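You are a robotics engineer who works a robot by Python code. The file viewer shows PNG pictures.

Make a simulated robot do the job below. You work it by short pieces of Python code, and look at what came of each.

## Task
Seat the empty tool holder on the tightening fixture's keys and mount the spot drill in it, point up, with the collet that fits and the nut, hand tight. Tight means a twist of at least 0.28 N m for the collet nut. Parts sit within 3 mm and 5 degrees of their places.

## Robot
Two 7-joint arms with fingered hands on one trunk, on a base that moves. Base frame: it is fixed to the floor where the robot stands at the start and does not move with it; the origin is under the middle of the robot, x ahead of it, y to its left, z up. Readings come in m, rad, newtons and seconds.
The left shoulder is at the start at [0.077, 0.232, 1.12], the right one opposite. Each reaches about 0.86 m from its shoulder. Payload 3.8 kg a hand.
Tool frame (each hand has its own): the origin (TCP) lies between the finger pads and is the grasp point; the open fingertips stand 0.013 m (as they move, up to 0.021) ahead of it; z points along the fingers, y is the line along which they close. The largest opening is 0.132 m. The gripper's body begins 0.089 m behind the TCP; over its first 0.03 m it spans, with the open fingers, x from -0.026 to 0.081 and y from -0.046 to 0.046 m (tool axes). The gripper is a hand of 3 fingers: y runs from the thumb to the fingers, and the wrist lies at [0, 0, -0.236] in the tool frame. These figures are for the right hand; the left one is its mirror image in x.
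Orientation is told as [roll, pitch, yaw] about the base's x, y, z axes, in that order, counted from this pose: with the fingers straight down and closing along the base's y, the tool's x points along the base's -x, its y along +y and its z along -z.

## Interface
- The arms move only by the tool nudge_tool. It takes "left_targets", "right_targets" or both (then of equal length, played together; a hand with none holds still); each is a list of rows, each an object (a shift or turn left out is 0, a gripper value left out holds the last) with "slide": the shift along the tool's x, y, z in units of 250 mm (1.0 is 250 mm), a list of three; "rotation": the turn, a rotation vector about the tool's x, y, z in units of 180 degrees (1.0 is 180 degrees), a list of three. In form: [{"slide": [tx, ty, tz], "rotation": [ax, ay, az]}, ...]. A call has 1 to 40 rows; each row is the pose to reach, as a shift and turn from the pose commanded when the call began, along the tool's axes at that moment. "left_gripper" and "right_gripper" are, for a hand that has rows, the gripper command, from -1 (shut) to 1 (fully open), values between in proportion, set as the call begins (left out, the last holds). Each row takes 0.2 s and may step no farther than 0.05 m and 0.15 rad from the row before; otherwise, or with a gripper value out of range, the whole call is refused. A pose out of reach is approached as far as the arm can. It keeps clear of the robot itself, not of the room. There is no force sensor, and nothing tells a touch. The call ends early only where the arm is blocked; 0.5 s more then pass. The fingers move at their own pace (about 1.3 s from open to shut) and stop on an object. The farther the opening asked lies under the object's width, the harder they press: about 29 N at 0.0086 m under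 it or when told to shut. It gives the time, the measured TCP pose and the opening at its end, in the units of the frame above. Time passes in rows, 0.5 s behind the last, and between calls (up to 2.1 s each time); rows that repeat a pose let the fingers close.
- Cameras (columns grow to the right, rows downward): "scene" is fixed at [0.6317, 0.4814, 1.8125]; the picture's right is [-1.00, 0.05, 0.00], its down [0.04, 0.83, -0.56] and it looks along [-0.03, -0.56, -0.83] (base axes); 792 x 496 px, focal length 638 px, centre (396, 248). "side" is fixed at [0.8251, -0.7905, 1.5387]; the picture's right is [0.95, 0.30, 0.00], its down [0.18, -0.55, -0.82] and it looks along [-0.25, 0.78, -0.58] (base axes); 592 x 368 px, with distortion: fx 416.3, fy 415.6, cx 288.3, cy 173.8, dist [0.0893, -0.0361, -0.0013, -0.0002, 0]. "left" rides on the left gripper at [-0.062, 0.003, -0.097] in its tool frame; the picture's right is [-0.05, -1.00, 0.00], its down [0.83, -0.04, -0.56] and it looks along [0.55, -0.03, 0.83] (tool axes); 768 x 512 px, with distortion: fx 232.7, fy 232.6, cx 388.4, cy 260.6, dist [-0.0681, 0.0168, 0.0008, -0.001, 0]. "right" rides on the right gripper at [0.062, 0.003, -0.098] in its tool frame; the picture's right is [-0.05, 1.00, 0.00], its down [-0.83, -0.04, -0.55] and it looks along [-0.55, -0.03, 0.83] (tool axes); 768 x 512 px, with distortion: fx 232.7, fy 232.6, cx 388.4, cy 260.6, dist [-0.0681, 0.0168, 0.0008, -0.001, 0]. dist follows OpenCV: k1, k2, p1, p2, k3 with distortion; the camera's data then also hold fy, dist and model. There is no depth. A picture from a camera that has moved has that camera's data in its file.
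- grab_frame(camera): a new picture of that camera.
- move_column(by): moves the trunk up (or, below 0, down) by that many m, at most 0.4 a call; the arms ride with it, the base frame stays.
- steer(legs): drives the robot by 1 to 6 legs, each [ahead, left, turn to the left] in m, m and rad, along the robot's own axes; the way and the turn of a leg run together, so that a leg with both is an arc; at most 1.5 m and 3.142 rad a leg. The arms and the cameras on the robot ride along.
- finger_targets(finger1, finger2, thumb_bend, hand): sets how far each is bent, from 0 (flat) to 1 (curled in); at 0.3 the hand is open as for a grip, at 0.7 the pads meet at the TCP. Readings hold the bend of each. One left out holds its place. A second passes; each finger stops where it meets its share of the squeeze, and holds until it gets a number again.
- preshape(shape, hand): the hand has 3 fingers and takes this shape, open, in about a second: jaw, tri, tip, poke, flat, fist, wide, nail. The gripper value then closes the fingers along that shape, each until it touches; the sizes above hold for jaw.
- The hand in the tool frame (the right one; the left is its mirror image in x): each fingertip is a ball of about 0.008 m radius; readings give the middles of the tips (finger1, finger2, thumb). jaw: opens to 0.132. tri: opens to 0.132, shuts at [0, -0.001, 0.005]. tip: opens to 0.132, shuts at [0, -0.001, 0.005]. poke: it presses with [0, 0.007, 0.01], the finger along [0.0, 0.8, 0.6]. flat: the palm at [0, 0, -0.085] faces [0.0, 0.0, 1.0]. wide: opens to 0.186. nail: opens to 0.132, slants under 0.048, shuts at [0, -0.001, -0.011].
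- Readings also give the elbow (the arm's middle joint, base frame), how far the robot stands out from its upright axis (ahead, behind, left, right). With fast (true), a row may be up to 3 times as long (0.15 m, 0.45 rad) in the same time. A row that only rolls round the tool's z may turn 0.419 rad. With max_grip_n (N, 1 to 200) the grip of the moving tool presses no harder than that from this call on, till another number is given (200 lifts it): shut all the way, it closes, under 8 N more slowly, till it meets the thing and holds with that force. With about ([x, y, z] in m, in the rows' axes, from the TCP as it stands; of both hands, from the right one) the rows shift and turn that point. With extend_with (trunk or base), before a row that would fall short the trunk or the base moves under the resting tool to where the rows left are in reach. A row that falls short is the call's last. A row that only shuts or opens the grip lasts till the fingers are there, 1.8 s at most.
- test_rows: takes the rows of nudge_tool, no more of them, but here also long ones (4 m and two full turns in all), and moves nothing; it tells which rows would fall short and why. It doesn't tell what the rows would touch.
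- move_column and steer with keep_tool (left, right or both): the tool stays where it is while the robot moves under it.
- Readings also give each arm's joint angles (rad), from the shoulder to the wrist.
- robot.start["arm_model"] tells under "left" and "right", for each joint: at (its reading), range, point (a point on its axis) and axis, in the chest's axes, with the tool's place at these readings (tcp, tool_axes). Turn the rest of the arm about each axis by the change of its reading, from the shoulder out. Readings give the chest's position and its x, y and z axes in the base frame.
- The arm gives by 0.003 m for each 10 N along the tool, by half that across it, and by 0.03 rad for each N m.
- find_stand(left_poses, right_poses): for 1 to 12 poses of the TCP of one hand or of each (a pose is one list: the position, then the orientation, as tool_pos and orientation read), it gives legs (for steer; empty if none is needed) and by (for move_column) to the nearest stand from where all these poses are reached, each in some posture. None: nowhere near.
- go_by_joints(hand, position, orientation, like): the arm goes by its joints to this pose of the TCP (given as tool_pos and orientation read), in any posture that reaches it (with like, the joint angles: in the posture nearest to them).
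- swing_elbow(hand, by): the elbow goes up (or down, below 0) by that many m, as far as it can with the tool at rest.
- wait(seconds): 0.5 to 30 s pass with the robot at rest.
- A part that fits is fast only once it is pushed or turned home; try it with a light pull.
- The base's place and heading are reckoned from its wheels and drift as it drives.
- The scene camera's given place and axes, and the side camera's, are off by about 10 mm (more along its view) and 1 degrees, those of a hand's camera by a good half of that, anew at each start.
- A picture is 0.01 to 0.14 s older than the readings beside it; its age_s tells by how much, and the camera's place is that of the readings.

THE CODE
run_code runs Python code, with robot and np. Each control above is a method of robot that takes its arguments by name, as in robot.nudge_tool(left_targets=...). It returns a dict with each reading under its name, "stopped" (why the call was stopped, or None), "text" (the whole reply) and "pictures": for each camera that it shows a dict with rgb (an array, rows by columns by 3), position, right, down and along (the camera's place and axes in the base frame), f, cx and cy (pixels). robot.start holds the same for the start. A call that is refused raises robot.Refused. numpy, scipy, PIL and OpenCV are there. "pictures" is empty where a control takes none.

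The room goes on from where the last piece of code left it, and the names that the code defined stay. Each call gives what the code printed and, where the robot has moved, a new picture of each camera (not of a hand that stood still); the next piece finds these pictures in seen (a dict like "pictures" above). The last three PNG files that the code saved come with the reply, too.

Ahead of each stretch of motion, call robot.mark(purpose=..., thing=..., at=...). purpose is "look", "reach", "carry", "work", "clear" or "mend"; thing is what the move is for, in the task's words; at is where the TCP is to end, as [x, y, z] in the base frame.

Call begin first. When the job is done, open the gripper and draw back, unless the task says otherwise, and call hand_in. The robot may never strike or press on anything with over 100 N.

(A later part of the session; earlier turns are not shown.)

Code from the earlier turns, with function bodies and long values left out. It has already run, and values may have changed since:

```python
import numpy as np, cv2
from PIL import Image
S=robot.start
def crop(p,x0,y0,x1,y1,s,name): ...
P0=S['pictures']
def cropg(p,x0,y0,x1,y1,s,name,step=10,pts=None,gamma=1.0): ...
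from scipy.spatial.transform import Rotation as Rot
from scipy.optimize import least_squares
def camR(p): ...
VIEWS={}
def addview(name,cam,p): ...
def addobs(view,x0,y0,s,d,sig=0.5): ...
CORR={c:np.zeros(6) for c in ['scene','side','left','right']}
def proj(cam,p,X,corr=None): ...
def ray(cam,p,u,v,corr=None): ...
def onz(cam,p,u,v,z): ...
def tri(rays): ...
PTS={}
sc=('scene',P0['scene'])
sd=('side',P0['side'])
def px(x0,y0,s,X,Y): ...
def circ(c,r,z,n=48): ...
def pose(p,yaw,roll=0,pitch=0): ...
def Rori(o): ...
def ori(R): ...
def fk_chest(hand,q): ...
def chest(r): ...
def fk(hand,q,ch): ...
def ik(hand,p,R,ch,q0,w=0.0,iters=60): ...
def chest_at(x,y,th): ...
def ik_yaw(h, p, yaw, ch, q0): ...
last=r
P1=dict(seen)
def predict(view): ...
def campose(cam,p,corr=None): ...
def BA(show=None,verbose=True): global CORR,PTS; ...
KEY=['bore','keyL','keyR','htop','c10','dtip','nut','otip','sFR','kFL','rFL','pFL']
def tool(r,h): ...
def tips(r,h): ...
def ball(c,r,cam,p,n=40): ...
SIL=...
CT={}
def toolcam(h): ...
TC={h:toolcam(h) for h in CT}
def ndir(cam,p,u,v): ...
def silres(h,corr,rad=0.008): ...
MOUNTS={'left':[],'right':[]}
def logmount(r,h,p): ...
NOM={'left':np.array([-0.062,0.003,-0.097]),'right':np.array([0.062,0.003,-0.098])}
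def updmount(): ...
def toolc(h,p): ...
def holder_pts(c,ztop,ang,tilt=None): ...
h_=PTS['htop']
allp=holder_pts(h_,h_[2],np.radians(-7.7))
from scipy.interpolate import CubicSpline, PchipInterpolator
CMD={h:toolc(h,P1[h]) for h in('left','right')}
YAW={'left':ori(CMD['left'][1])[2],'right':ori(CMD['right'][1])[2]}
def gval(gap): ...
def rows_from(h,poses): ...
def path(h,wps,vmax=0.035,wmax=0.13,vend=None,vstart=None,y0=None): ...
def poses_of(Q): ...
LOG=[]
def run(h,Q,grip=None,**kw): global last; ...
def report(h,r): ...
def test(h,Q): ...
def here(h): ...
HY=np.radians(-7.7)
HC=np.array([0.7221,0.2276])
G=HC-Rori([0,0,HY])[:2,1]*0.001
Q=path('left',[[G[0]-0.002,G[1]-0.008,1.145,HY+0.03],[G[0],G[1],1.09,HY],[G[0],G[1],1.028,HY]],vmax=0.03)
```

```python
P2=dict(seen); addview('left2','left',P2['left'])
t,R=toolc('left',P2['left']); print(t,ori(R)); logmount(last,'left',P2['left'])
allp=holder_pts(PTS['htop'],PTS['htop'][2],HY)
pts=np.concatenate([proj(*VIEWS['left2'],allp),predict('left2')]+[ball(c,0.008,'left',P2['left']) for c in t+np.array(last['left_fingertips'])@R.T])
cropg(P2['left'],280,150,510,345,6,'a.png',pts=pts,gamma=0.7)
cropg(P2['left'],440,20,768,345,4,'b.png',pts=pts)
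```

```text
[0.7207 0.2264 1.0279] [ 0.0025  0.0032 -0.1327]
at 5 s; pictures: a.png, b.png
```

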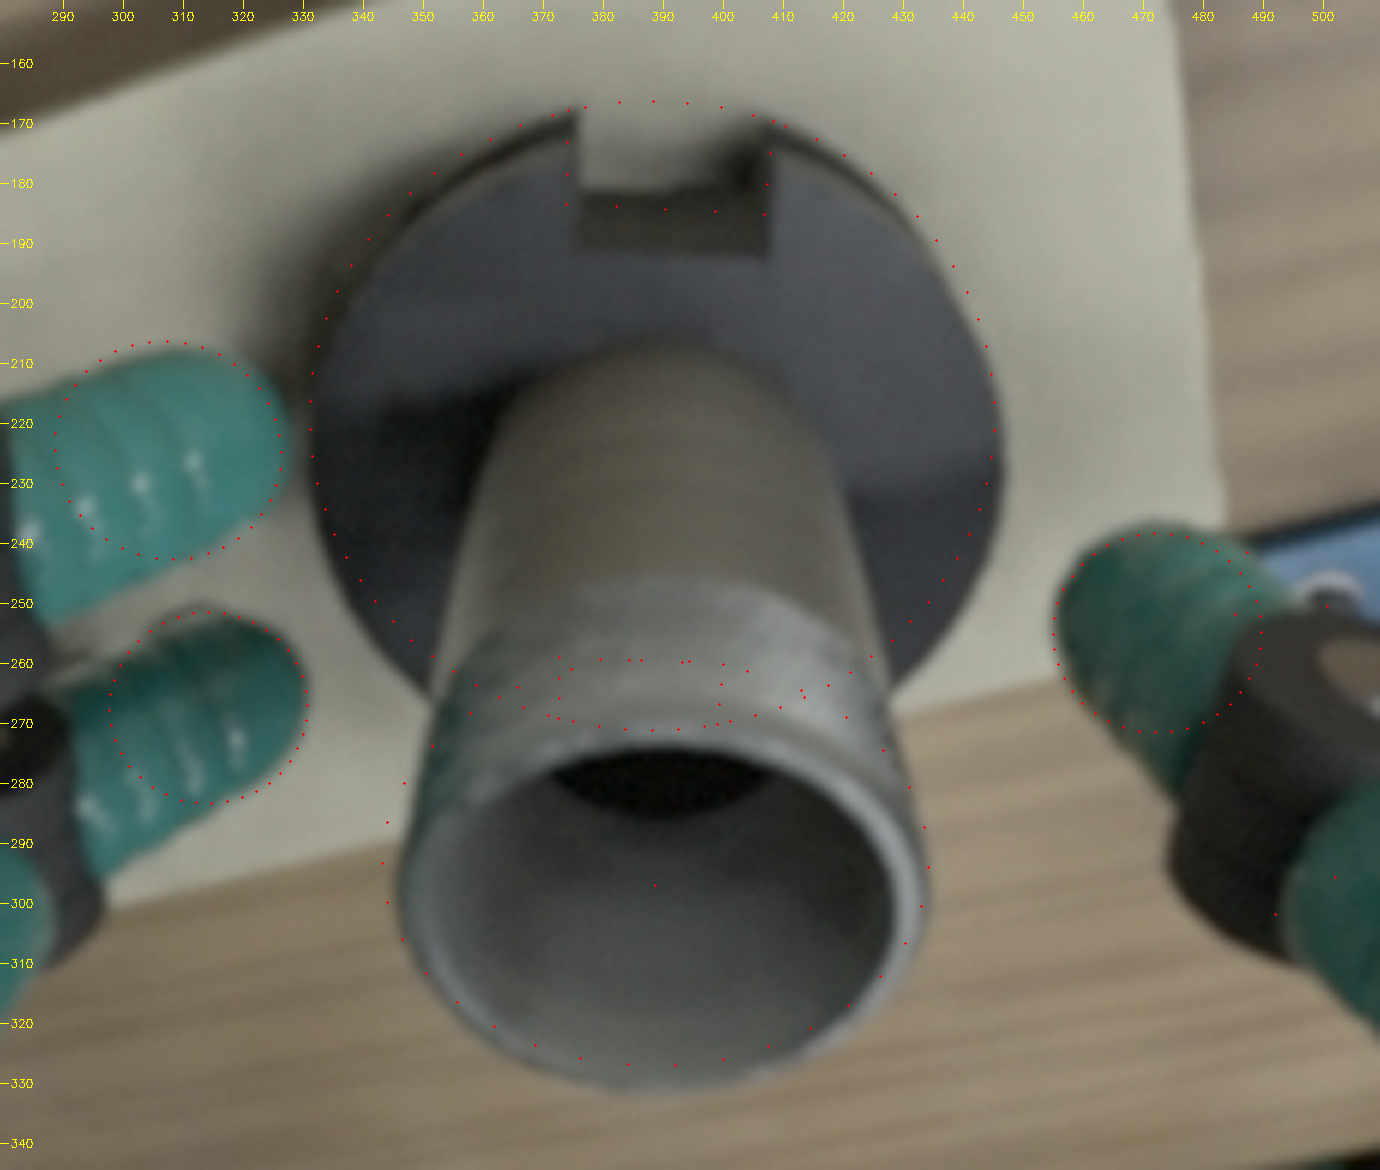

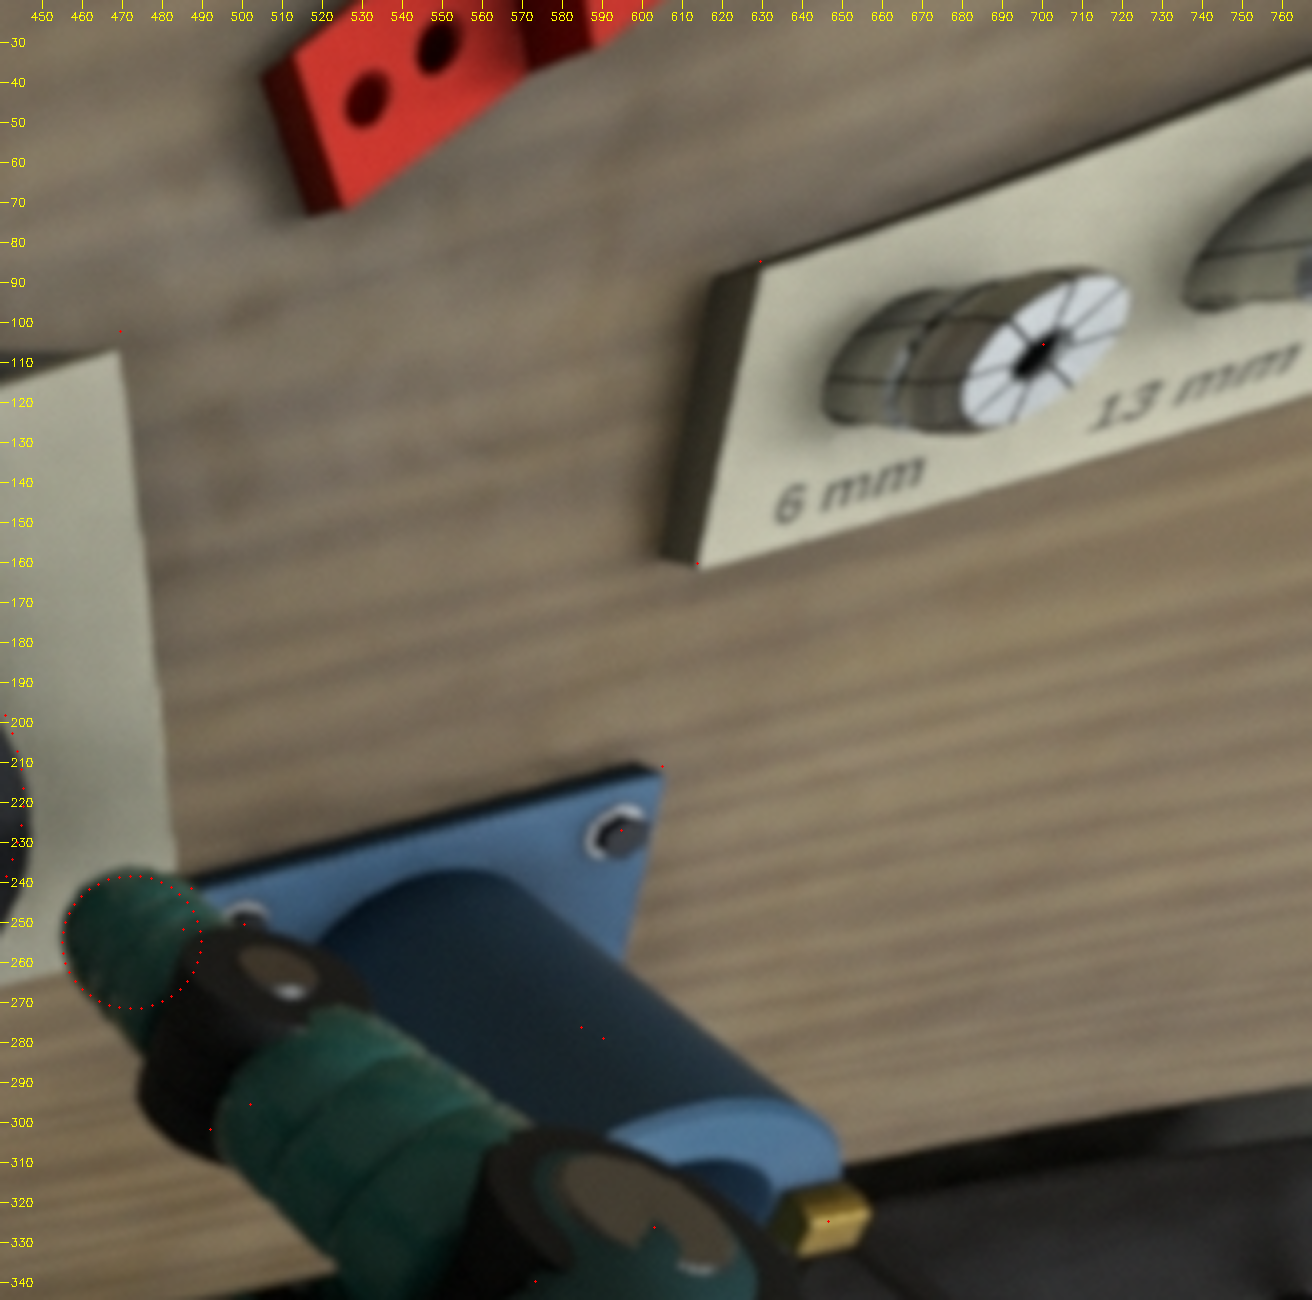

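```python
from scipy.ndimage import map_coordinates, gaussian_filter
def gray(p,sig=0.5,gam=0.7): 
    g=(p['rgb'].astype(float)/255)**gam*255
    return np.stack([gaussian_filter(g[...,i],sig) for i in range(3)])
def findedge(g,uv,nrm,rng=4,pol=0,minstr=2.0):
    s=np.arange(-rng,rng+0.01,0.25); out=[];w=[]
    tg=np.stack([-nrm[:,1],nrm[:,0]],1)
    pr=0
    for k in(-0.8,0,0.8):
        XY=uv[:,None,:]+s[None,:,None]*nrm[:,None,:]+k*tg[:,None,:]
        pr=pr+np.stack([map_coordinates(c,[XY[...,1],XY[...,0]],order=3,prefilter=False,mode='nearest') for c in g])/3
    d=np.gradient(pr,0.25,axis=2)
    pol=np.broadcast_to(pol,len(uv))
    D=np.where(pol[:,None]==0,np.sqrt((d**2).mean(0)),d.mean(0)*pol[:,None])
    i=D.argmax(1); ok=(i>0)&(i<len(s)-1); i=np.clip(i,1,len(s)-2); a=np.arange(len(uv))
    y0,y1,y2=D[a,i-1],D[a,i],D[a,i+1]; off=np.clip(0.5*(y0-y2)/np.minimum(y0-2*y1+y2,-1e-9),-1,1)
    return uv+(s[i]+0.25*off)[:,None]*nrm, ok&(y1>minstr)
def cproj(cam,p,c,r,deg,ax=None):
    """circle points and outward image normals; c centre (3), ax axis"""
    a=np.radians(np.asarray(deg,float)); ax=np.array([0,0,1.]) if ax is None else ax/np.linalg.norm(ax)
    e1=np.array([1.,0,0])-ax[0]*ax; e1/=np.linalg.norm(e1); e2=np.cross(ax,e1)*np.sign(ax[2])
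    f=lambda a,r: proj(cam,p,c+r*(np.outer(np.cos(a),e1)+np.outer(np.sin(a),e2)))
    uv=f(a,r); tg=f(a+1e-3,r)-uv; n=np.stack([tg[:,1],-tg[:,0]],1); n/=np.linalg.norm(n,axis=1)[:,None]
    sg=np.sign(((f(a,r*1.01)-uv)*n).sum(1)); return uv,n*sg[:,None]
def lproj(cam,p,A,B,n=6):
    X=np.linspace(A,B,n); uv=proj(cam,p,X); tg=proj(cam,p,X+1e-4*(np.array(B)-A))-uv; nn=np.stack([tg[:,1],-tg[:,0]],1)
    return uv,nn/np.linalg.norm(nn,axis=1)[:,None]
def cylside(cam,p,A,B,rA,rB,side,n=8):
    t,_=campose(cam,p); A=np.array(A);B=np.array(B); ax=(B-A)/np.linalg.norm(B-A)
    def tp(C,r):
        v=t-C; v=v-(v@ax)*ax; L=np.linalg.norm(v); v/=L; w=np.cross(ax,v)*side
        c=r/L; return C+r*(c*v+np.sqrt(1-c*c)*w)
    uv,nn=lproj(cam,p,tp(A,rA),tp(B,rB),n); cc=proj(cam,p,np.linspace(A,B,n))
    return uv,nn*np.sign(((uv-cc)*nn).sum(1))[:,None]
def fitmodel(model,x0,sig0,imgs,rngs=(5,3,2),sigpx=0.4,verbose=True):
    """model(x)-> list of (imgkey,uv,nrm,pol)"""
    x=np.array(x0,float); x0=np.array(x0,float); sig0=np.array(sig0,float)
    for rg in rngs:
        M=model(x); E=[findedge(imgs[k],uv,n,rg,pol) for k,uv,n,pol in M]
        def res(x): return np.concatenate([(((e-uv)*n).sum(1)*ok)/sigpx for (k,uv,n,pol),(e,ok) in zip(model(x),E)]+[(x-x0)/sig0])
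        s=least_squares(res,x,loss='cauchy',f_scale=1.5,x_scale=sig0); x=s.x
    sdv=np.sqrt(np.diag(np.linalg.inv(s.jac.T@s.jac)))
    if verbose: print('fit',np.round(x,5),'\n sd',np.round(sdv,5),'med res px',round(float(np.median(np.abs(s.fun[:-len(x)])))*sigpx,2))
    return x,model(x),E
def showfit(p,key,M,E,box,s,name,gamma=0.7):
    x0,y0,x1,y1=box; a=cropg(p,x0,y0,x1,y1,s,None,gamma=gamma)
    for (k,uv,n,pol),(e,ok) in zip(M,E):
        if k!=key: continue
        for u,v in e[ok]: cv2.circle(a,(int(round((u-x0+0.5)*s)),int(round((v-y0+0.5)*s))),2,(0,255,0),-1)
        for u,v in uv: cv2.circle(a,(int(round((u-x0+0.5)*s)),int(round((v-y0+0.5)*s))),1,(255,0,0),-1)
    if name: Image.fromarray(a).save(name)
    return a
# holder in the left tool frame: x=[cx,cy,ztop,tiltx,tilty,slot angle,rnose,dflange]
def hmodel(x,rf=0.0315):
    cam=('left',TC['left']); ax=np.array([x[3],x[4],1.]); ax/=np.linalg.norm(ax); c=np.array(x[:3]); cf=c+ax*x[7]; M=[]
    M.append(('i',*cproj(*cam,c,x[6],np.arange(-80,81,8),ax),1))
    for s in(1,-1): M.append(('i',*cylside(*cam,c+ax*0.002,c+ax*0.012,x[6],x[6],s,5),0))
    M.append(('i',*cproj(*cam,cf,rf,np.r_[60:100:5,-95:-55:5],ax),1))
    e1=np.array([-np.cos(x[5]),-np.sin(x[5]),0]); e1-=ax*(e1@ax); e2=np.cross(ax,e1)
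    M.append(('i',*lproj(*cam,cf+0.0226*e1-0.006*e2,cf+0.0226*e1+0.006*e2,7),0))
    for s in(1,-1): M.append(('i',*lproj(*cam,cf+0.0245*e1+s*0.00805*e2,cf+0.029*e1+s*0.00805*e2,5),0))
    return M
x,M,E=fitmodel(hmodel,[0.0005,0.001,-0.0295,0,0,0,0.016,0.0575],[.003,.003,.003,.004,.004,.05,.001,.003],{'i':gray(P2['left'])},rngs=(4,3,2))
showfit(P2['left'],'i',M,E,(310,150,470,345),6,'a.png'); HX0=x
```

```text
fit [ 0.0008  0.0013 -0.0299  0.0022 -0.0016  0.0025  0.0158  0.0537] 
 sd [0.0002 0.0001 0.0002 0.0046 0.0014 0.0046 0.0001 0.0003] med res px 0.14
at 5 s; pictures: a.png
```

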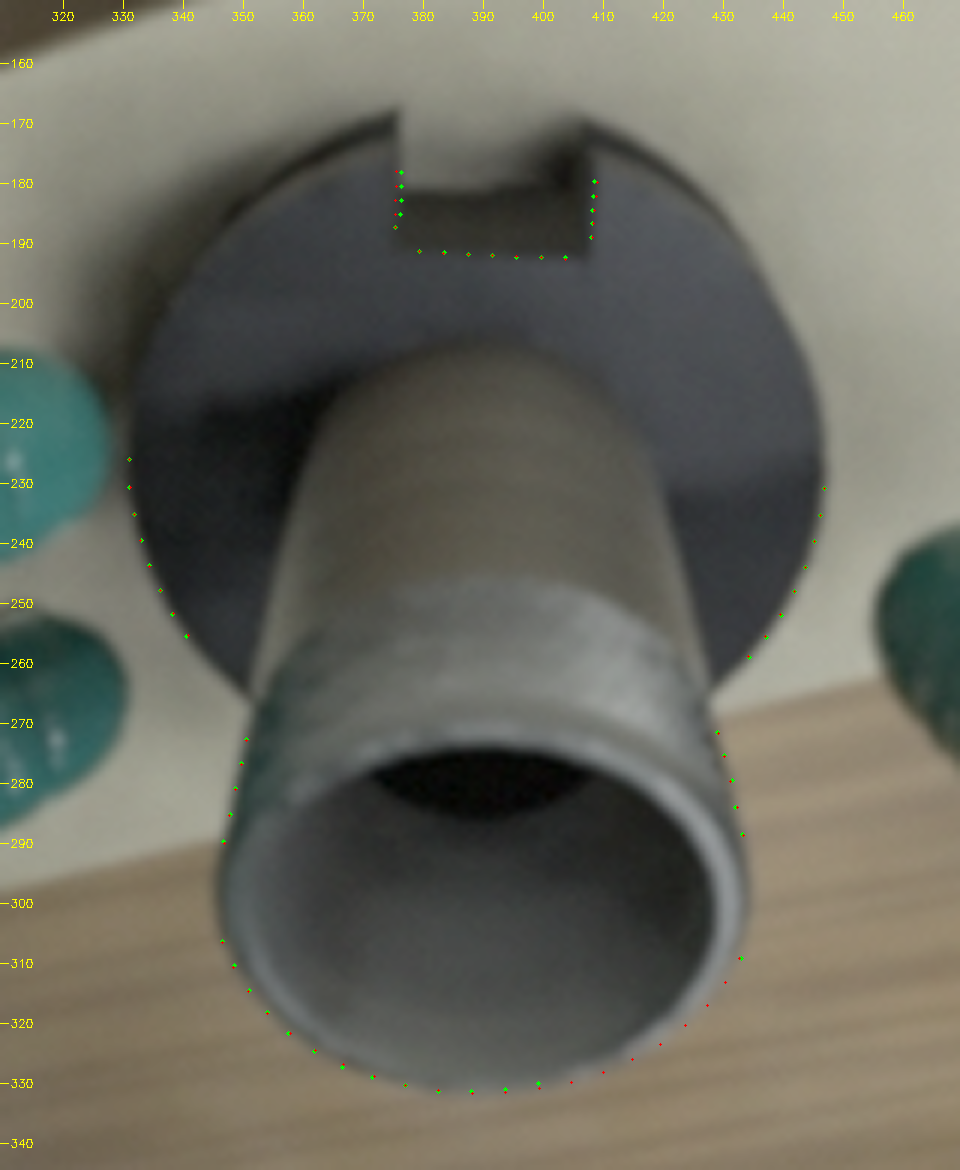

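```python
r=run('left',[here('left')],grip=-1)
g=robot.grab_frame(camera='left')['pictures']['left']
x,M,E=fitmodel(hmodel,HX0,[.003,.003,.003,.02,.02,.05,.0001,.0003],{'i':gray(g)},rngs=(4,3,2))
showfit(g,'i',M,E,(280,150,500,345),5,'a.png'); HX1=x
```

```text
t 6.6 stopped None | cmd [0.722  0.2266 1.028 ] [ 0.      0.     -0.1344]
 read [0.7213, 0.2267, 1.0268] [0.002, 0.004, -0.135] gap 0.0235 bend [0.63, 0.63, 0.63]
 tips [[-0.0121, 0.0187, 0.0051], [0.0118, 0.02, 0.0054], [0.0002, -0.0193, 0.0041]] q [2.251, 1.14, -1.496, 1.578, -1.201, 1.637, -0.997] chest [0.272, -0.0541, 1.1008]
fit [ 0.0004  0.0018 -0.0299  0.005  -0.0005  0.0029  0.0158  0.0537] 
 sd [0.0003 0.0001 0.0002 0.0061 0.0023 0.0048 0.0001 0.0003] med res px 0.15
at 7 s; pictures: scene, left, side, a.png
```

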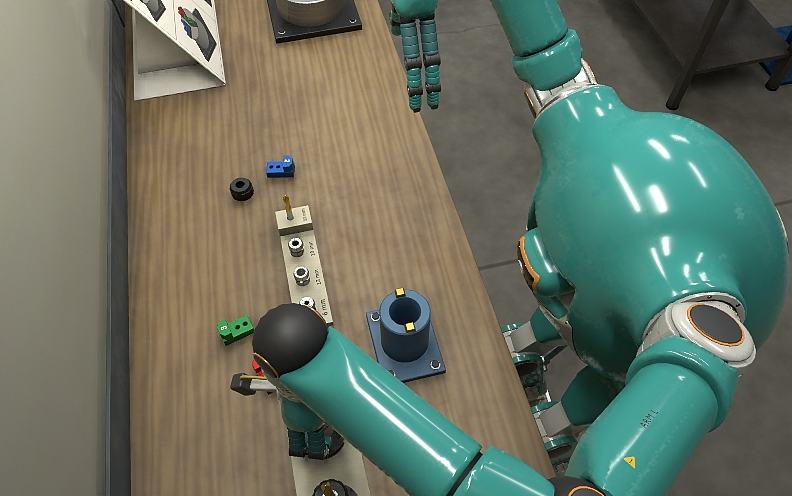

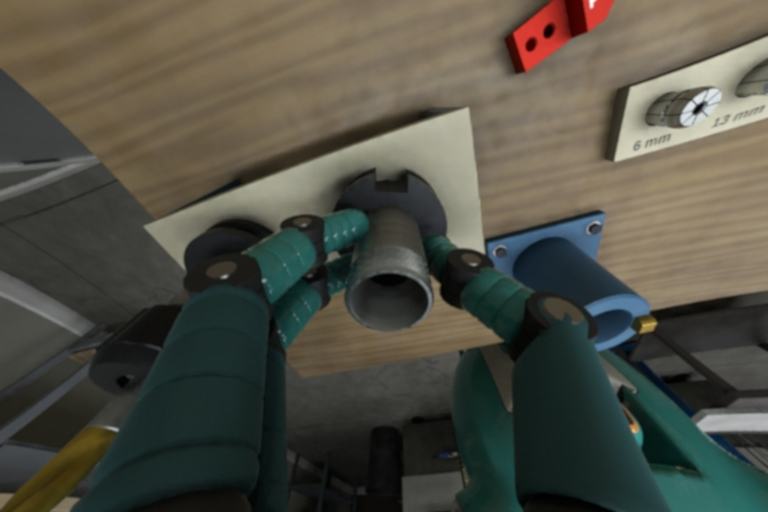

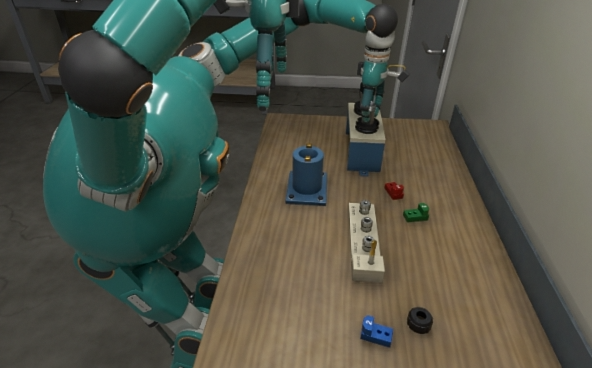

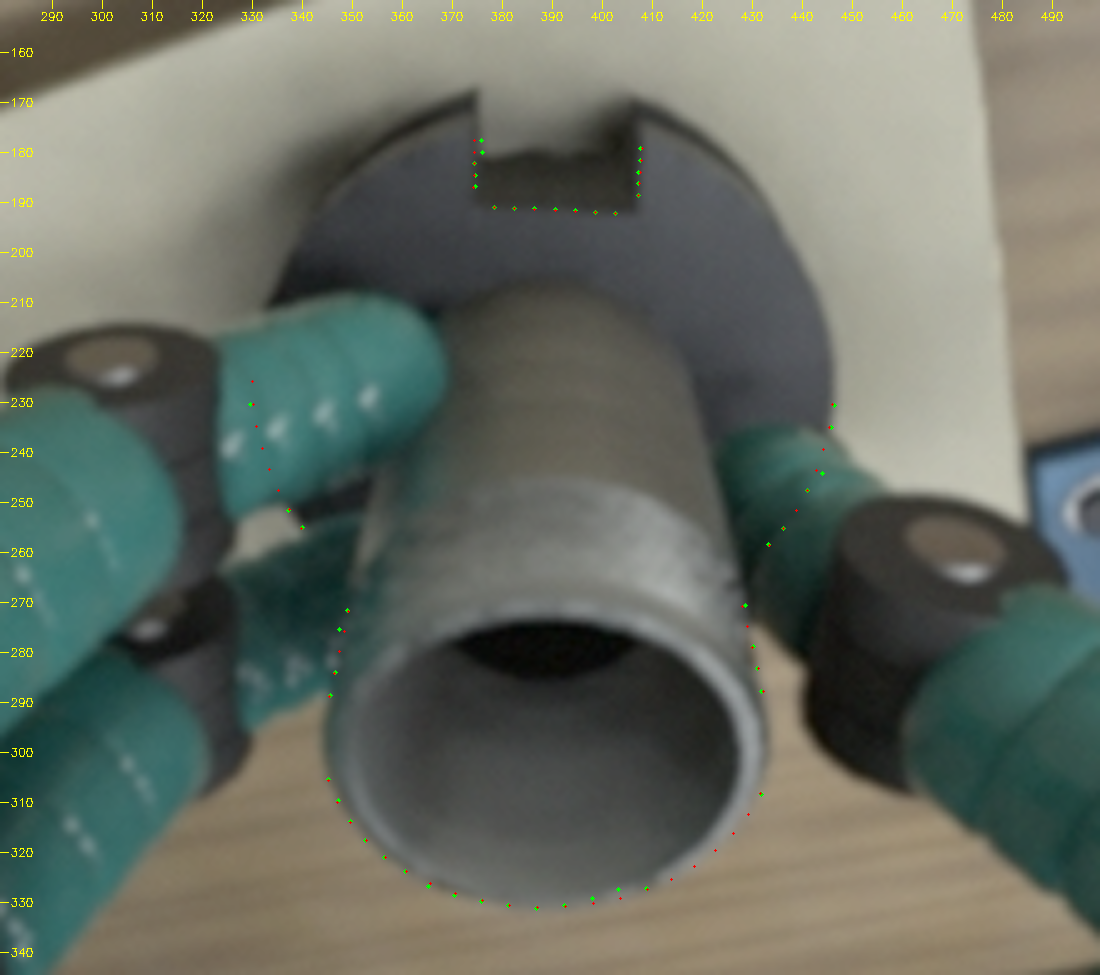

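```python
F=PTS['bore']
robot.mark(purpose='carry',thing='empty tool holder',at=[float(F[0]),float(F[1]),1.036])
c=here('left')
Q=path('left',[[c[0],c[1],1.15,c[3]]],vmax=0.022,vstart=0.004)
print(Q[:,2])
r=run('left',Q)
g=robot.grab_frame(camera='left')['pictures']['left']
x,M,E=fitmodel(hmodel,HX1,[.003,.003,.003,.02,.02,.05,.0001,.0003],{'i':gray(g)},rngs=(4,3,2))
showfit(g,'i',M,E,(280,150,500,345),5,'a.png'); HX2=x
g=robot.grab_frame(camera='side')['pictures']['side']
cropg(g,335,30,420,150,8,'b.png',gamma=0.7)
```

```text
[1.0342 1.0456 1.0623 1.0819 1.1013 1.1182 1.1319 1.1425 1.15  ]
t 9.0 stopped None | cmd [0.722  0.2266 1.15  ] [ 0.      0.     -0.1344]
 read [0.7223, 0.2272, 1.149] [0.001, 0.006, -0.135] gap 0.0238 bend [0.64, 0.63, 0.63]
 tips [[-0.0121, 0.0187, 0.0051], [0.0118, 0.02, 0.0054], [0.0002, -0.0193, 0.0041]] q [2.445, 1.063, -1.449, 1.3, -1.119, 1.895, -1.089] chest [0.2746, -0.0542, 1.1006]
fit [-0.0005  0.0017 -0.0284  0.0327 -0.0029  0.0225  0.0158  0.0536] 
 sd [0.0003 0.0001 0.0003 0.0069 0.0028 0.0053 0.0001 0.0003] med res px 0.12
at 9 s; pictures: scene, left, side, a.png, b.png
```

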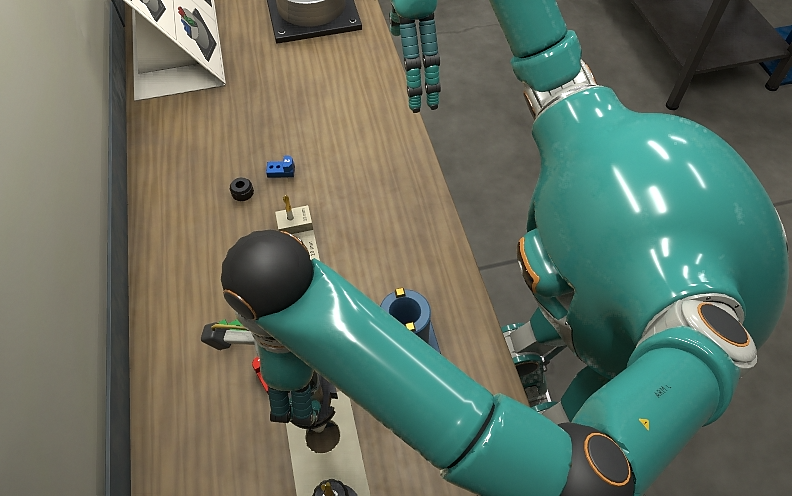

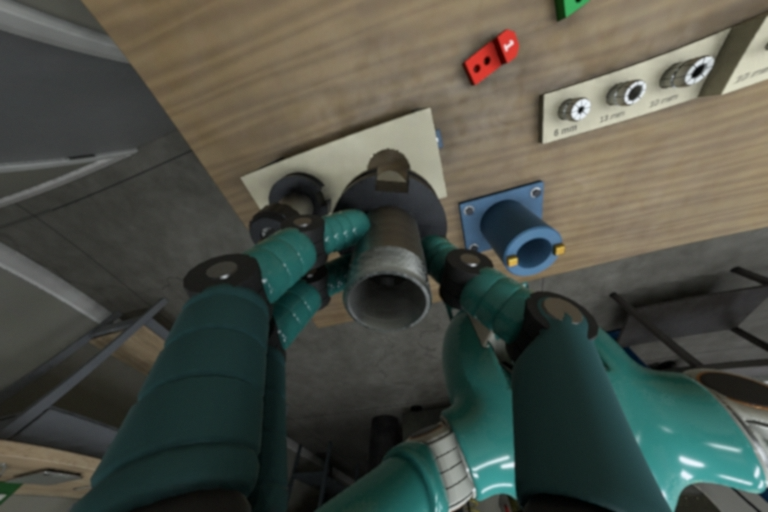

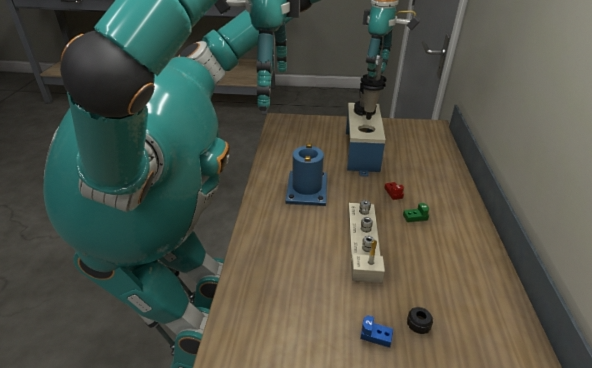

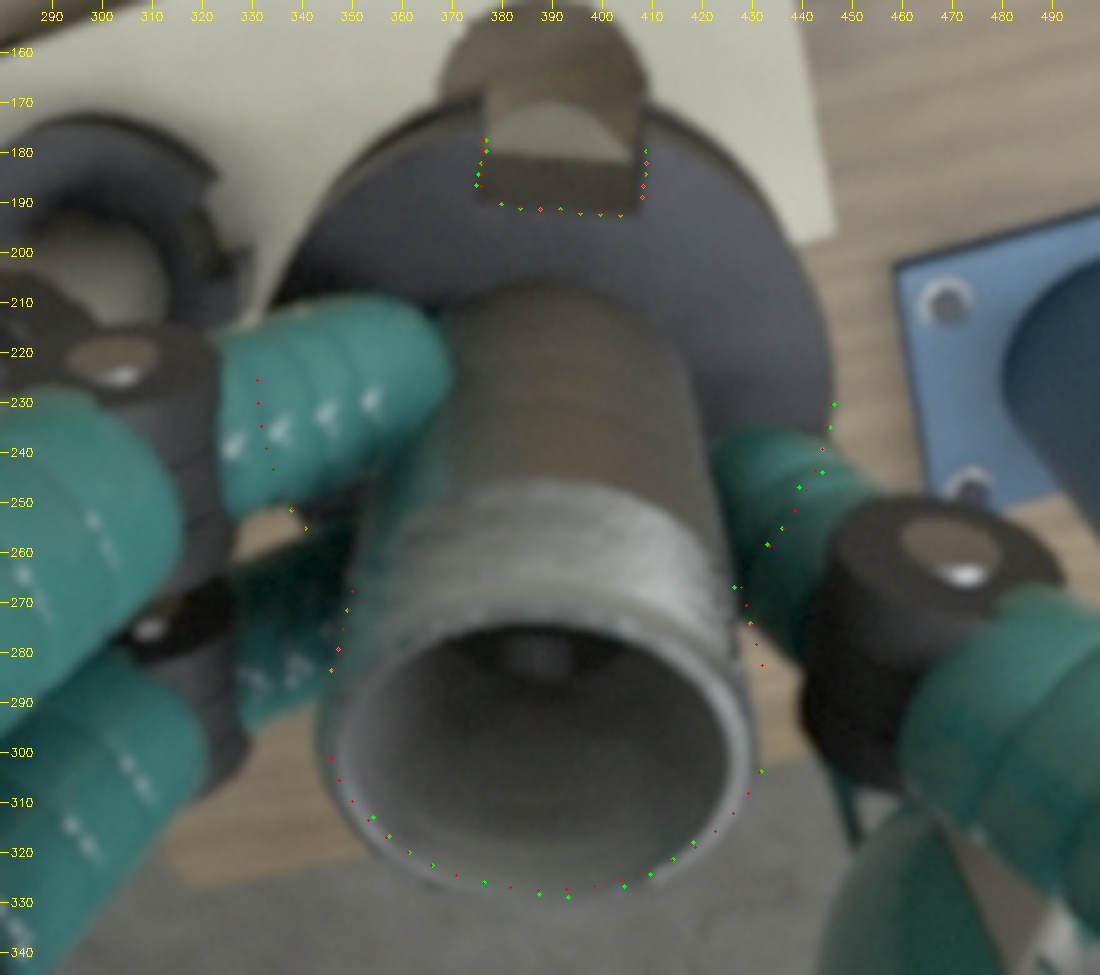

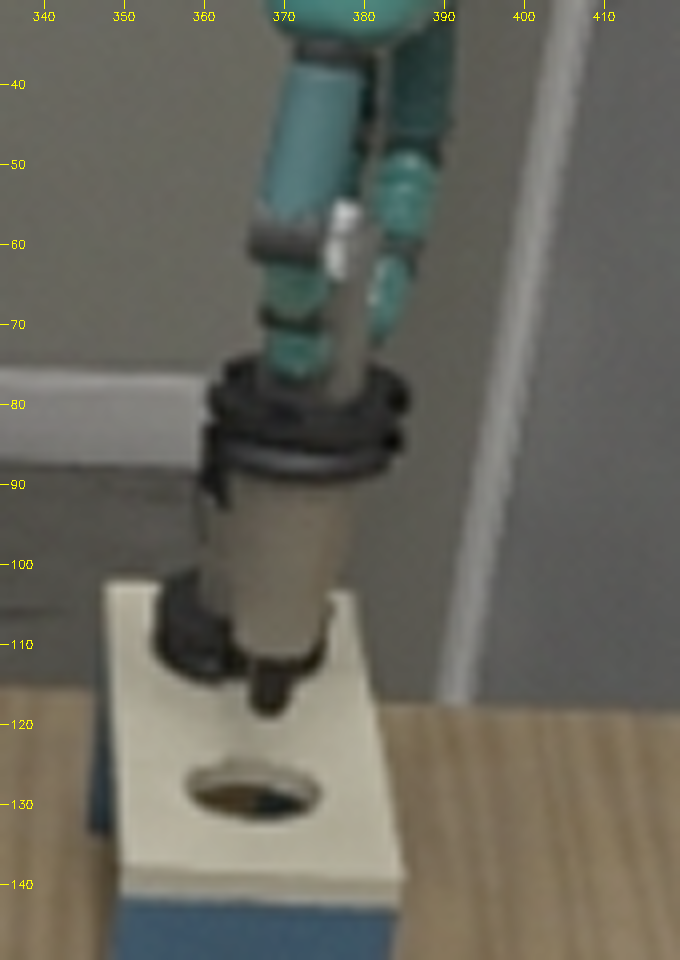

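```python
print('stud bottom',tri([ray(*sd,368,118.5),(np.array([*HC,1.]),np.array([0,0,1.]))]))
KY=np.radians(102.15-180); yw=KY+0.015
T=F[:2]-(Rori([0,0,yw])@np.array([0.0005,0.0017,0]))[:2]
c=here('left')
Q=path('left',[[*(0.5*(np.array(c[:2])+T)),1.157,0.5*(c[3]+yw)],[T[0]+0.002,T[1]+0.003,1.148,yw+0.04],[T[0],T[1],1.115,yw],[T[0],T[1],1.056,yw]],vmax=0.025,wmax=0.125,vend=0.006)
print(Q[:,:4]); test('left',Q)
r=run('left',Q)
```

```text
stud bottom [0.7227 0.2277 1.0128]
[[ 0.7159  0.2172  1.1516 -0.1991]
 [ 0.7065  0.2028  1.1535 -0.2979]
 [ 0.6951  0.1853  1.1552 -0.417 ]
 [ 0.6836  0.1677  1.1563 -0.5362]
 [ 0.6721  0.15    1.1569 -0.6553]
 [ 0.6605  0.132   1.157  -0.7745]
 [ 0.6483  0.1134  1.1565 -0.8937]
 [ 0.636   0.0944  1.1556 -1.0129]
 [ 0.6238  0.0755  1.154  -1.1321]
 [ 0.6121  0.0576  1.151  -1.2513]
 [ 0.6066  0.0492  1.135  -1.3308]
 [ 0.6059  0.0482  1.1116 -1.3437]
 [ 0.6059  0.0482  1.0916 -1.3437]
 [ 0.6059  0.0482  1.0756 -1.3437]
 [ 0.6059  0.0482  1.0638 -1.3437]
 [ 0.6059  0.0482  1.056  -1.3437]]
16 rows: every row is in reach
left fingertips at the last pose, as now bent (base frame): [[0.627, 0.041, 1.05], [0.623, 0.064, 1.05], [0.587, 0.044, 1.051]]
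t 12.6 stopped None | cmd [0.6059 0.0482 1.056 ] [ 0.      0.     -1.3437]
 read [0.6067, 0.0471, 1.0555] [-0.005, -0.001, -1.342] gap 0.0233 bend [0.64, 0.63, 0.63]
 tips [[-0.0121, 0.0187, 0.0051], [0.0118, 0.02, 0.0054], [0.0002, -0.0193, 0.0041]] q [2.375, 0.915, -1.325, 1.922, -1.059, 1.604, -1.573] chest [0.2728, -0.055, 1.1021]
at 13 s; pictures: scene, left, side
```

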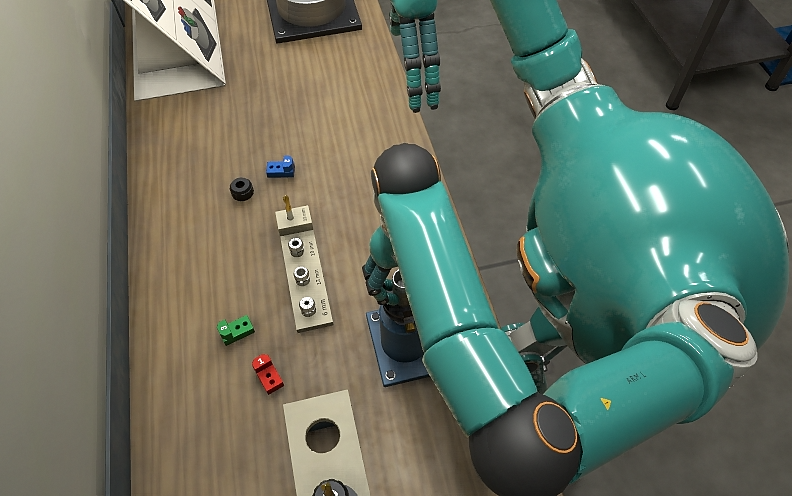

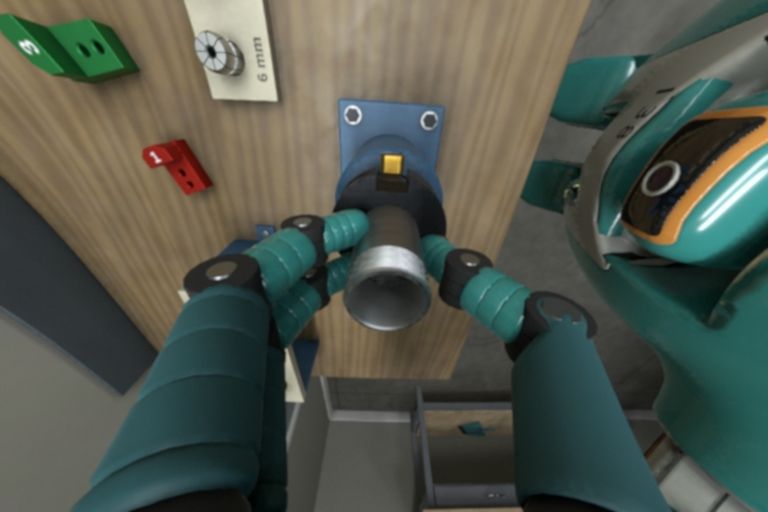

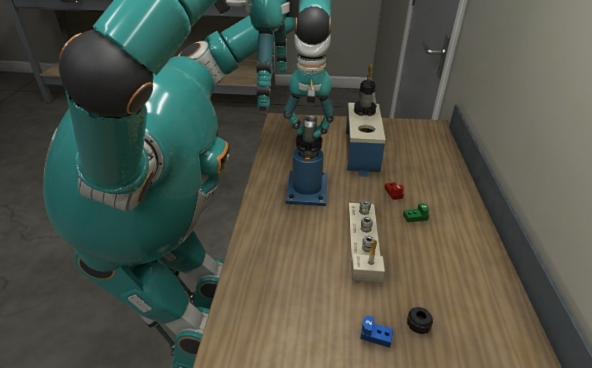

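```python
P3=dict(seen); addview('left3','left',P3['left']); logmount(last,'left',P3['left']); t,R=toolc('left',P3['left']); print(t,ori(R))
cropg(P3['left'],325,90,460,235,8,'a.png',gamma=0.6,pts=predict('left3'))
cropg(P3['left'],0,0,300,200,5,'b.png',pts=predict('left3'))
cropg(P3['side'],280,105,340,175,14,'c.png',gamma=0.55)
```

```text
[0.6057 0.0478 1.0554] [-0.0059 -0.0032 -1.3388]
Traceback (most recent call last):
  File "code22", line 3, in <module>
    cropg(P3['left'],325,90,460,235,8,'a.png',gamma=0.6,pts=predict('left3'))
    ~~~~~^^^^^^^^^^^^^^^^^^^^^^^^^^^^^^^^^^^^^^^^^^^^^^^^^^^^^^^^^^^^^^^^^^^^
  File "code2", line 14, in cropg
    cv2.circle(a,(int(round((u-x0+0.5)*s)),int(round((v-y0+0.5)*s))),1,(255,0,0),-1)
    ~~~~~~~~~~^^^^^^^^^^^^^^^^^^^^^^^^^^^^^^^^^^^^^^^^^^^^^^^^^^^^^^^^^^^^^^^^^^^^^^
cv2.error: OpenCV(4.12.0) :-1: error: (-5:Bad argument) in function 'circle'
> Overload resolution failed:
>  - Can't parse 'center'. Sequence item with index 0 has a wrong type
>  - Can't parse 'center'. Sequence item with index 0 has a wrong type
at 13 s; pictures: none, as the robot has not moved
```

```python
def predict(view):
    uv=np.array([proj(*VIEWS[view],X) for X in PTS.values()]); return uv[(np.abs(uv)<2000).all(1)]
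cropg(P3['left'],325,90,460,235,8,'a.png',gamma=0.6,pts=predict('left3'))
cropg(P3['left'],0,0,300,200,5,'b.png',pts=predict('left3'))
cropg(P3['side'],280,105,340,175,14,'c.png',gamma=0.55)
```

```text
at 13 s; pictures: a.png, b.png, c.png
```

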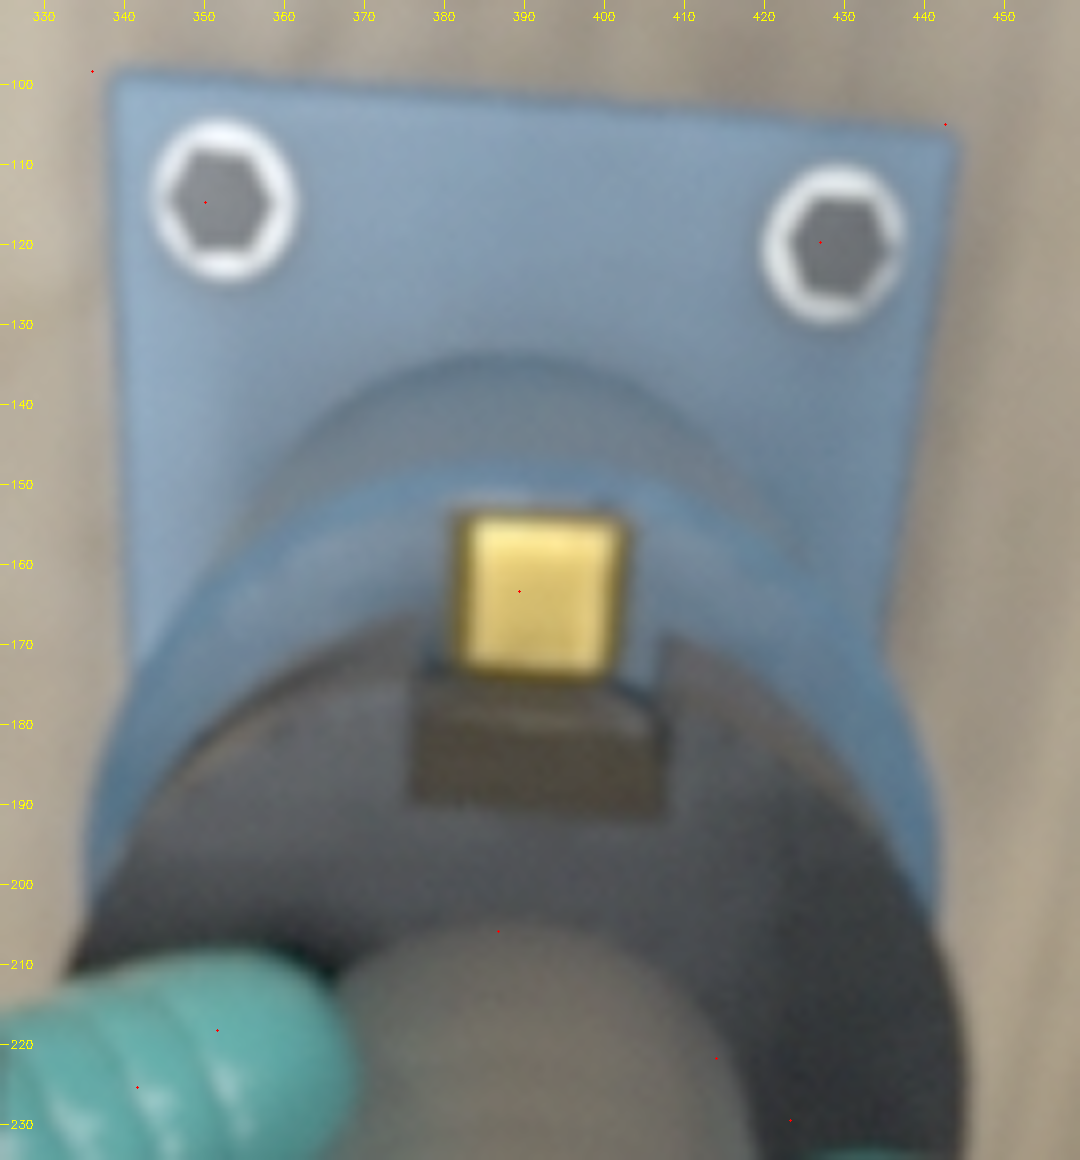

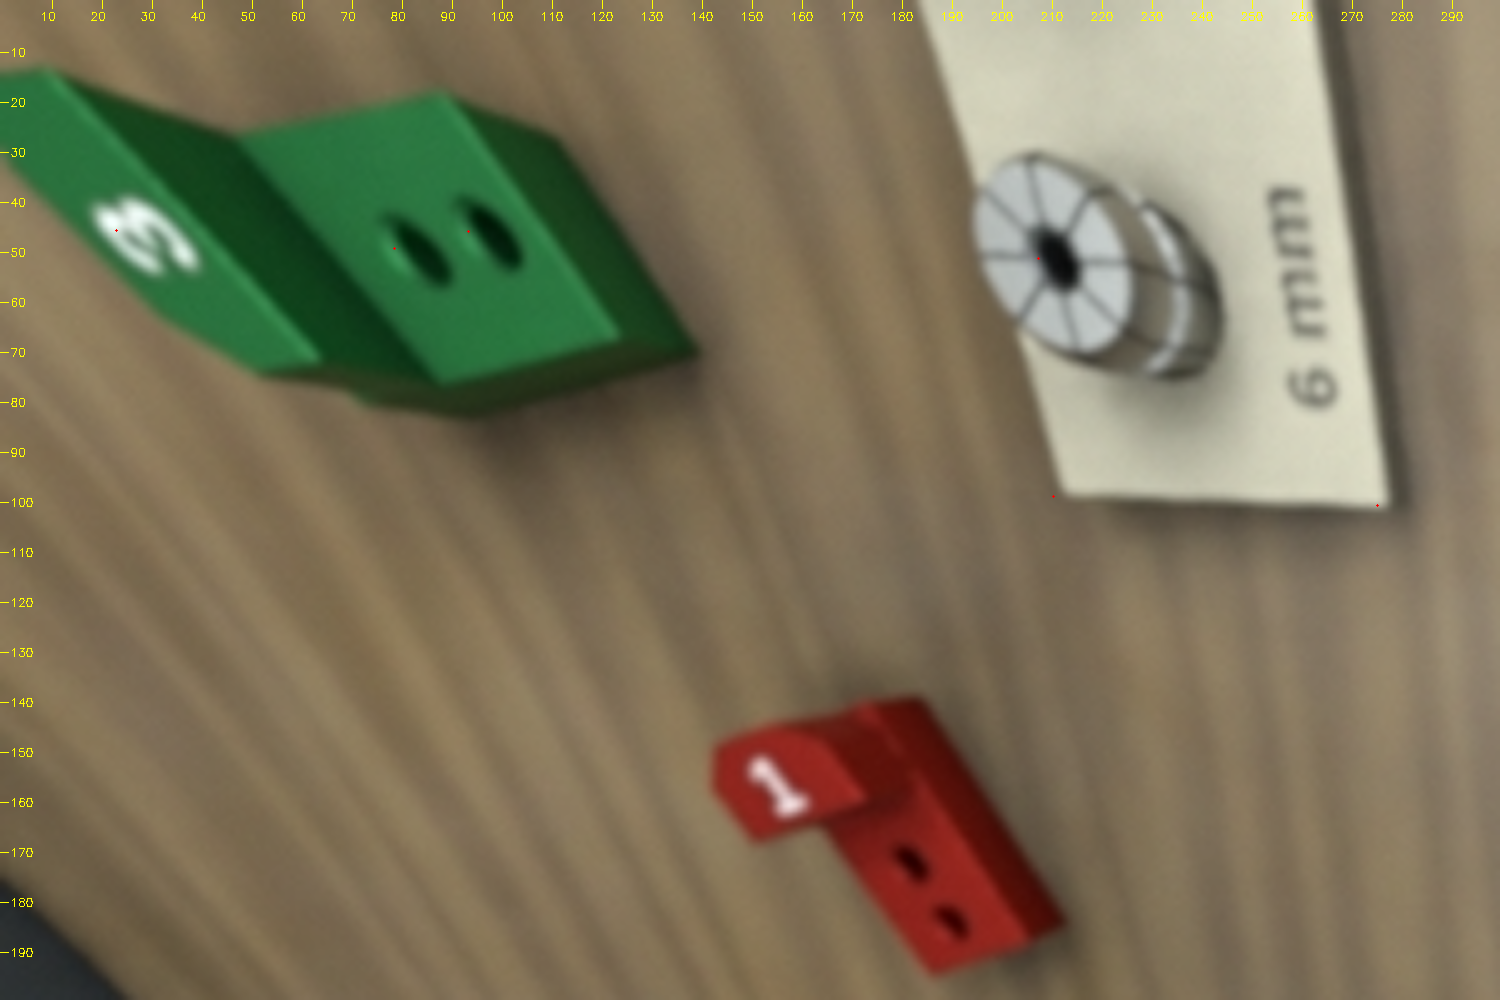

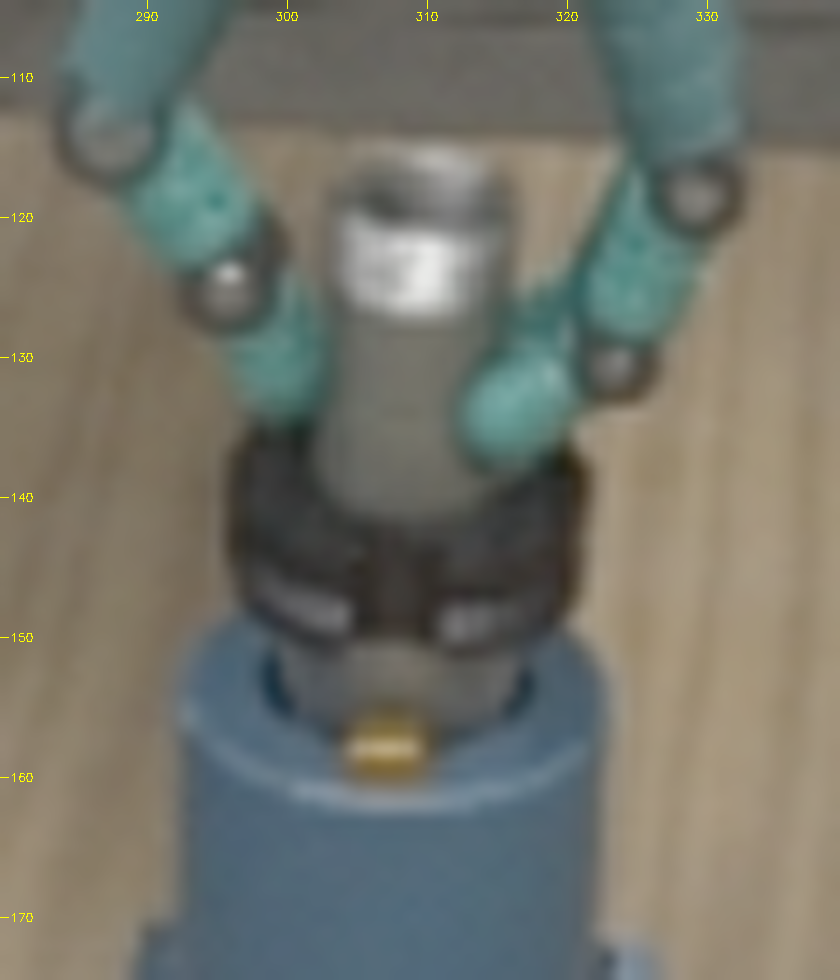

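```python
addobs('left3',325,90,8,dict(pFR=(112,75),pNR=(960,137),bFR=(220,200),bNR=(840,246),keyR=(540,596)),0.4)
addobs('left3',0,0,5,dict(c6=(1055,260),rFL=(1066,494),rNL=(1389,507),gh1=(415,250),gh2=(488,233)),0.5)
addobs('left2',440,20,4,dict(sFR=(119,351),rFL=(762,268),rNL=(699,570),c6=(1037,353),pFR=(664,775),bFR=(626,839),keyR=(835,1218)),0.5)
VSIG=np.array([.0006,.0006,.0006,.002,.002,.002]); updmount()
BA(KEY)
F=PTS['bore']
kd=np.array([np.cos(KY),np.sin(KY),0])
for nm,(X,Y) in dict(slotbottom=(398,645),slottop=(398,527)).items():
    print(nm,tri([ray(*sd,*px(280,105,14,X,Y)),(F+0.0226*kd,np.array([0,0,1.]))]))
print('flange front bottom',tri([ray(*sd,*px(280,105,14,450,655)),(F+0.0305*kd+[0.009,0,0],np.array([0,0,1.]))]))
print('holder top',tri([ray(*sd,*px(280,105,14,420,188)),(F,np.array([0,0,1.]))]))
```

```text
scene [ 0.0067  0.007  -0.0134 -0.0037 -0.017  -0.0136] [0.0027 0.0028 0.0022 0.0027 0.0028 0.0026]
side [-0.0018 -0.0052  0.011  -0.0001 -0.0009  0.0005] [0.0031 0.0036 0.0031 0.0035 0.003  0.0029]
left [-0.0022 -0.0001  0.009  -0.0023  0.0008  0.0057] [0.0004 0.0004 0.0004 0.0026 0.002  0.0018]
right [ 0.0063 -0.0016  0.0008  0.0043  0.0097 -0.0044] [0.0005 0.0004 0.0004 0.0024 0.0026 0.0022]
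drift [-0.0015  0.0032  0.0027]
bore [0.6063 0.0492 0.9906] [0.7 0.7 1. ]
c10 [ 0.7882 -0.1257  0.9194] [0.9 0.9 1. ]
dtip [ 0.8014 -0.1853  0.9751] [1. 1. 1.]
htop [0.7214 0.2281 1.0571] [0.6 0.7 1.3]
kFL [ 0.8208 -0.1593  0.9147] [1.  0.9 1.1]
keyL [0.6004 0.0782 0.9973] [0.6 0.6 0.8]
keyR [0.6131 0.0201 0.9972] [0.6 0.5 0.8]
nut [ 0.9016 -0.2704  0.9064] [1.4 1.2 1.4]
otip [0.7    0.3255 1.124 ] [1.  1.  1.6]
pFL [0.6405 0.1224 0.8915] [0.8 0.7 1.1]
rFL [0.7803 0.0261 0.8932] [0.8 0.6 1. ]
sFR [0.7761 0.1838 0.9839] [0.6 0.6 1.2]
scene0 rms 0.18 [] []
right0 rms 0.26 [ 0.1  0.3 -0.1 -0.7  0.6  1.5] []
left0 rms 0.23 [ 0.   0.2  0.2 -0.9  0.5  0.1] []
side0 rms 0.19 [] []
left1 rms 0.21 [-0.1  0.4  0.3 -1.  -0.1 -1.6] []
right1 rms 0.23 [-0.2 -0.1  0.1  0.9 -1.   2.1] [('pNR', array([ 0.9, -0.1]))]
left2 rms 0.57 [-0.3 -0.2 -0.2  1.8 -1.7  1.7] [('keyR', array([-0.7,  1.7]))]
left3 rms 0.15 [-0.3 -0.1 -0.1 -0.2  0.7 -1.8] []
slotbottom [0.6117 0.0272 1.0119]
slottop [0.6114 0.0271 1.0351]
flange front bottom [0.6225 0.0195 1.0166]
holder top [0.6071 0.0493 1.0862]
at 13 s; pictures: none, as the robot has not moved
```

```python
c=here('left')
Q=path('left',[[c[0]-0.0002,c[1],1.034,c[3]-0.005]],vmax=0.007,vend=0.002)
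print(Q[:,2])
r=run('left',Q)
g=robot.grab_frame(camera='left')['pictures']['left']
cropg(g,325,110,460,255,7,'a.png',gamma=0.6)
g=robot.grab_frame(camera='side')['pictures']['side']
cropg(g,280,105,340,175,14,'c.png',gamma=0.55)
```

```text
[1.0528 1.0482 1.0432 1.0392 1.0362 1.034 ]
t 14.2 stopped None | cmd [0.6057 0.0482 1.034 ] [ 0.      0.     -1.3487]
 read [0.6049, 0.0495, 1.0345] [-0.006, 0.005, -1.348] gap 0.0234 bend [0.64, 0.63, 0.63]
 tips [[-0.0121, 0.0187, 0.0051], [0.0118, 0.02, 0.0054], [0.0002, -0.0193, 0.0041]] q [2.375, 0.915, -1.361, 1.953, -1.082, 1.567, -1.567] chest [0.2745, -0.0535, 1.0978]
at 14 s; pictures: scene, left, side, a.png, c.png
```

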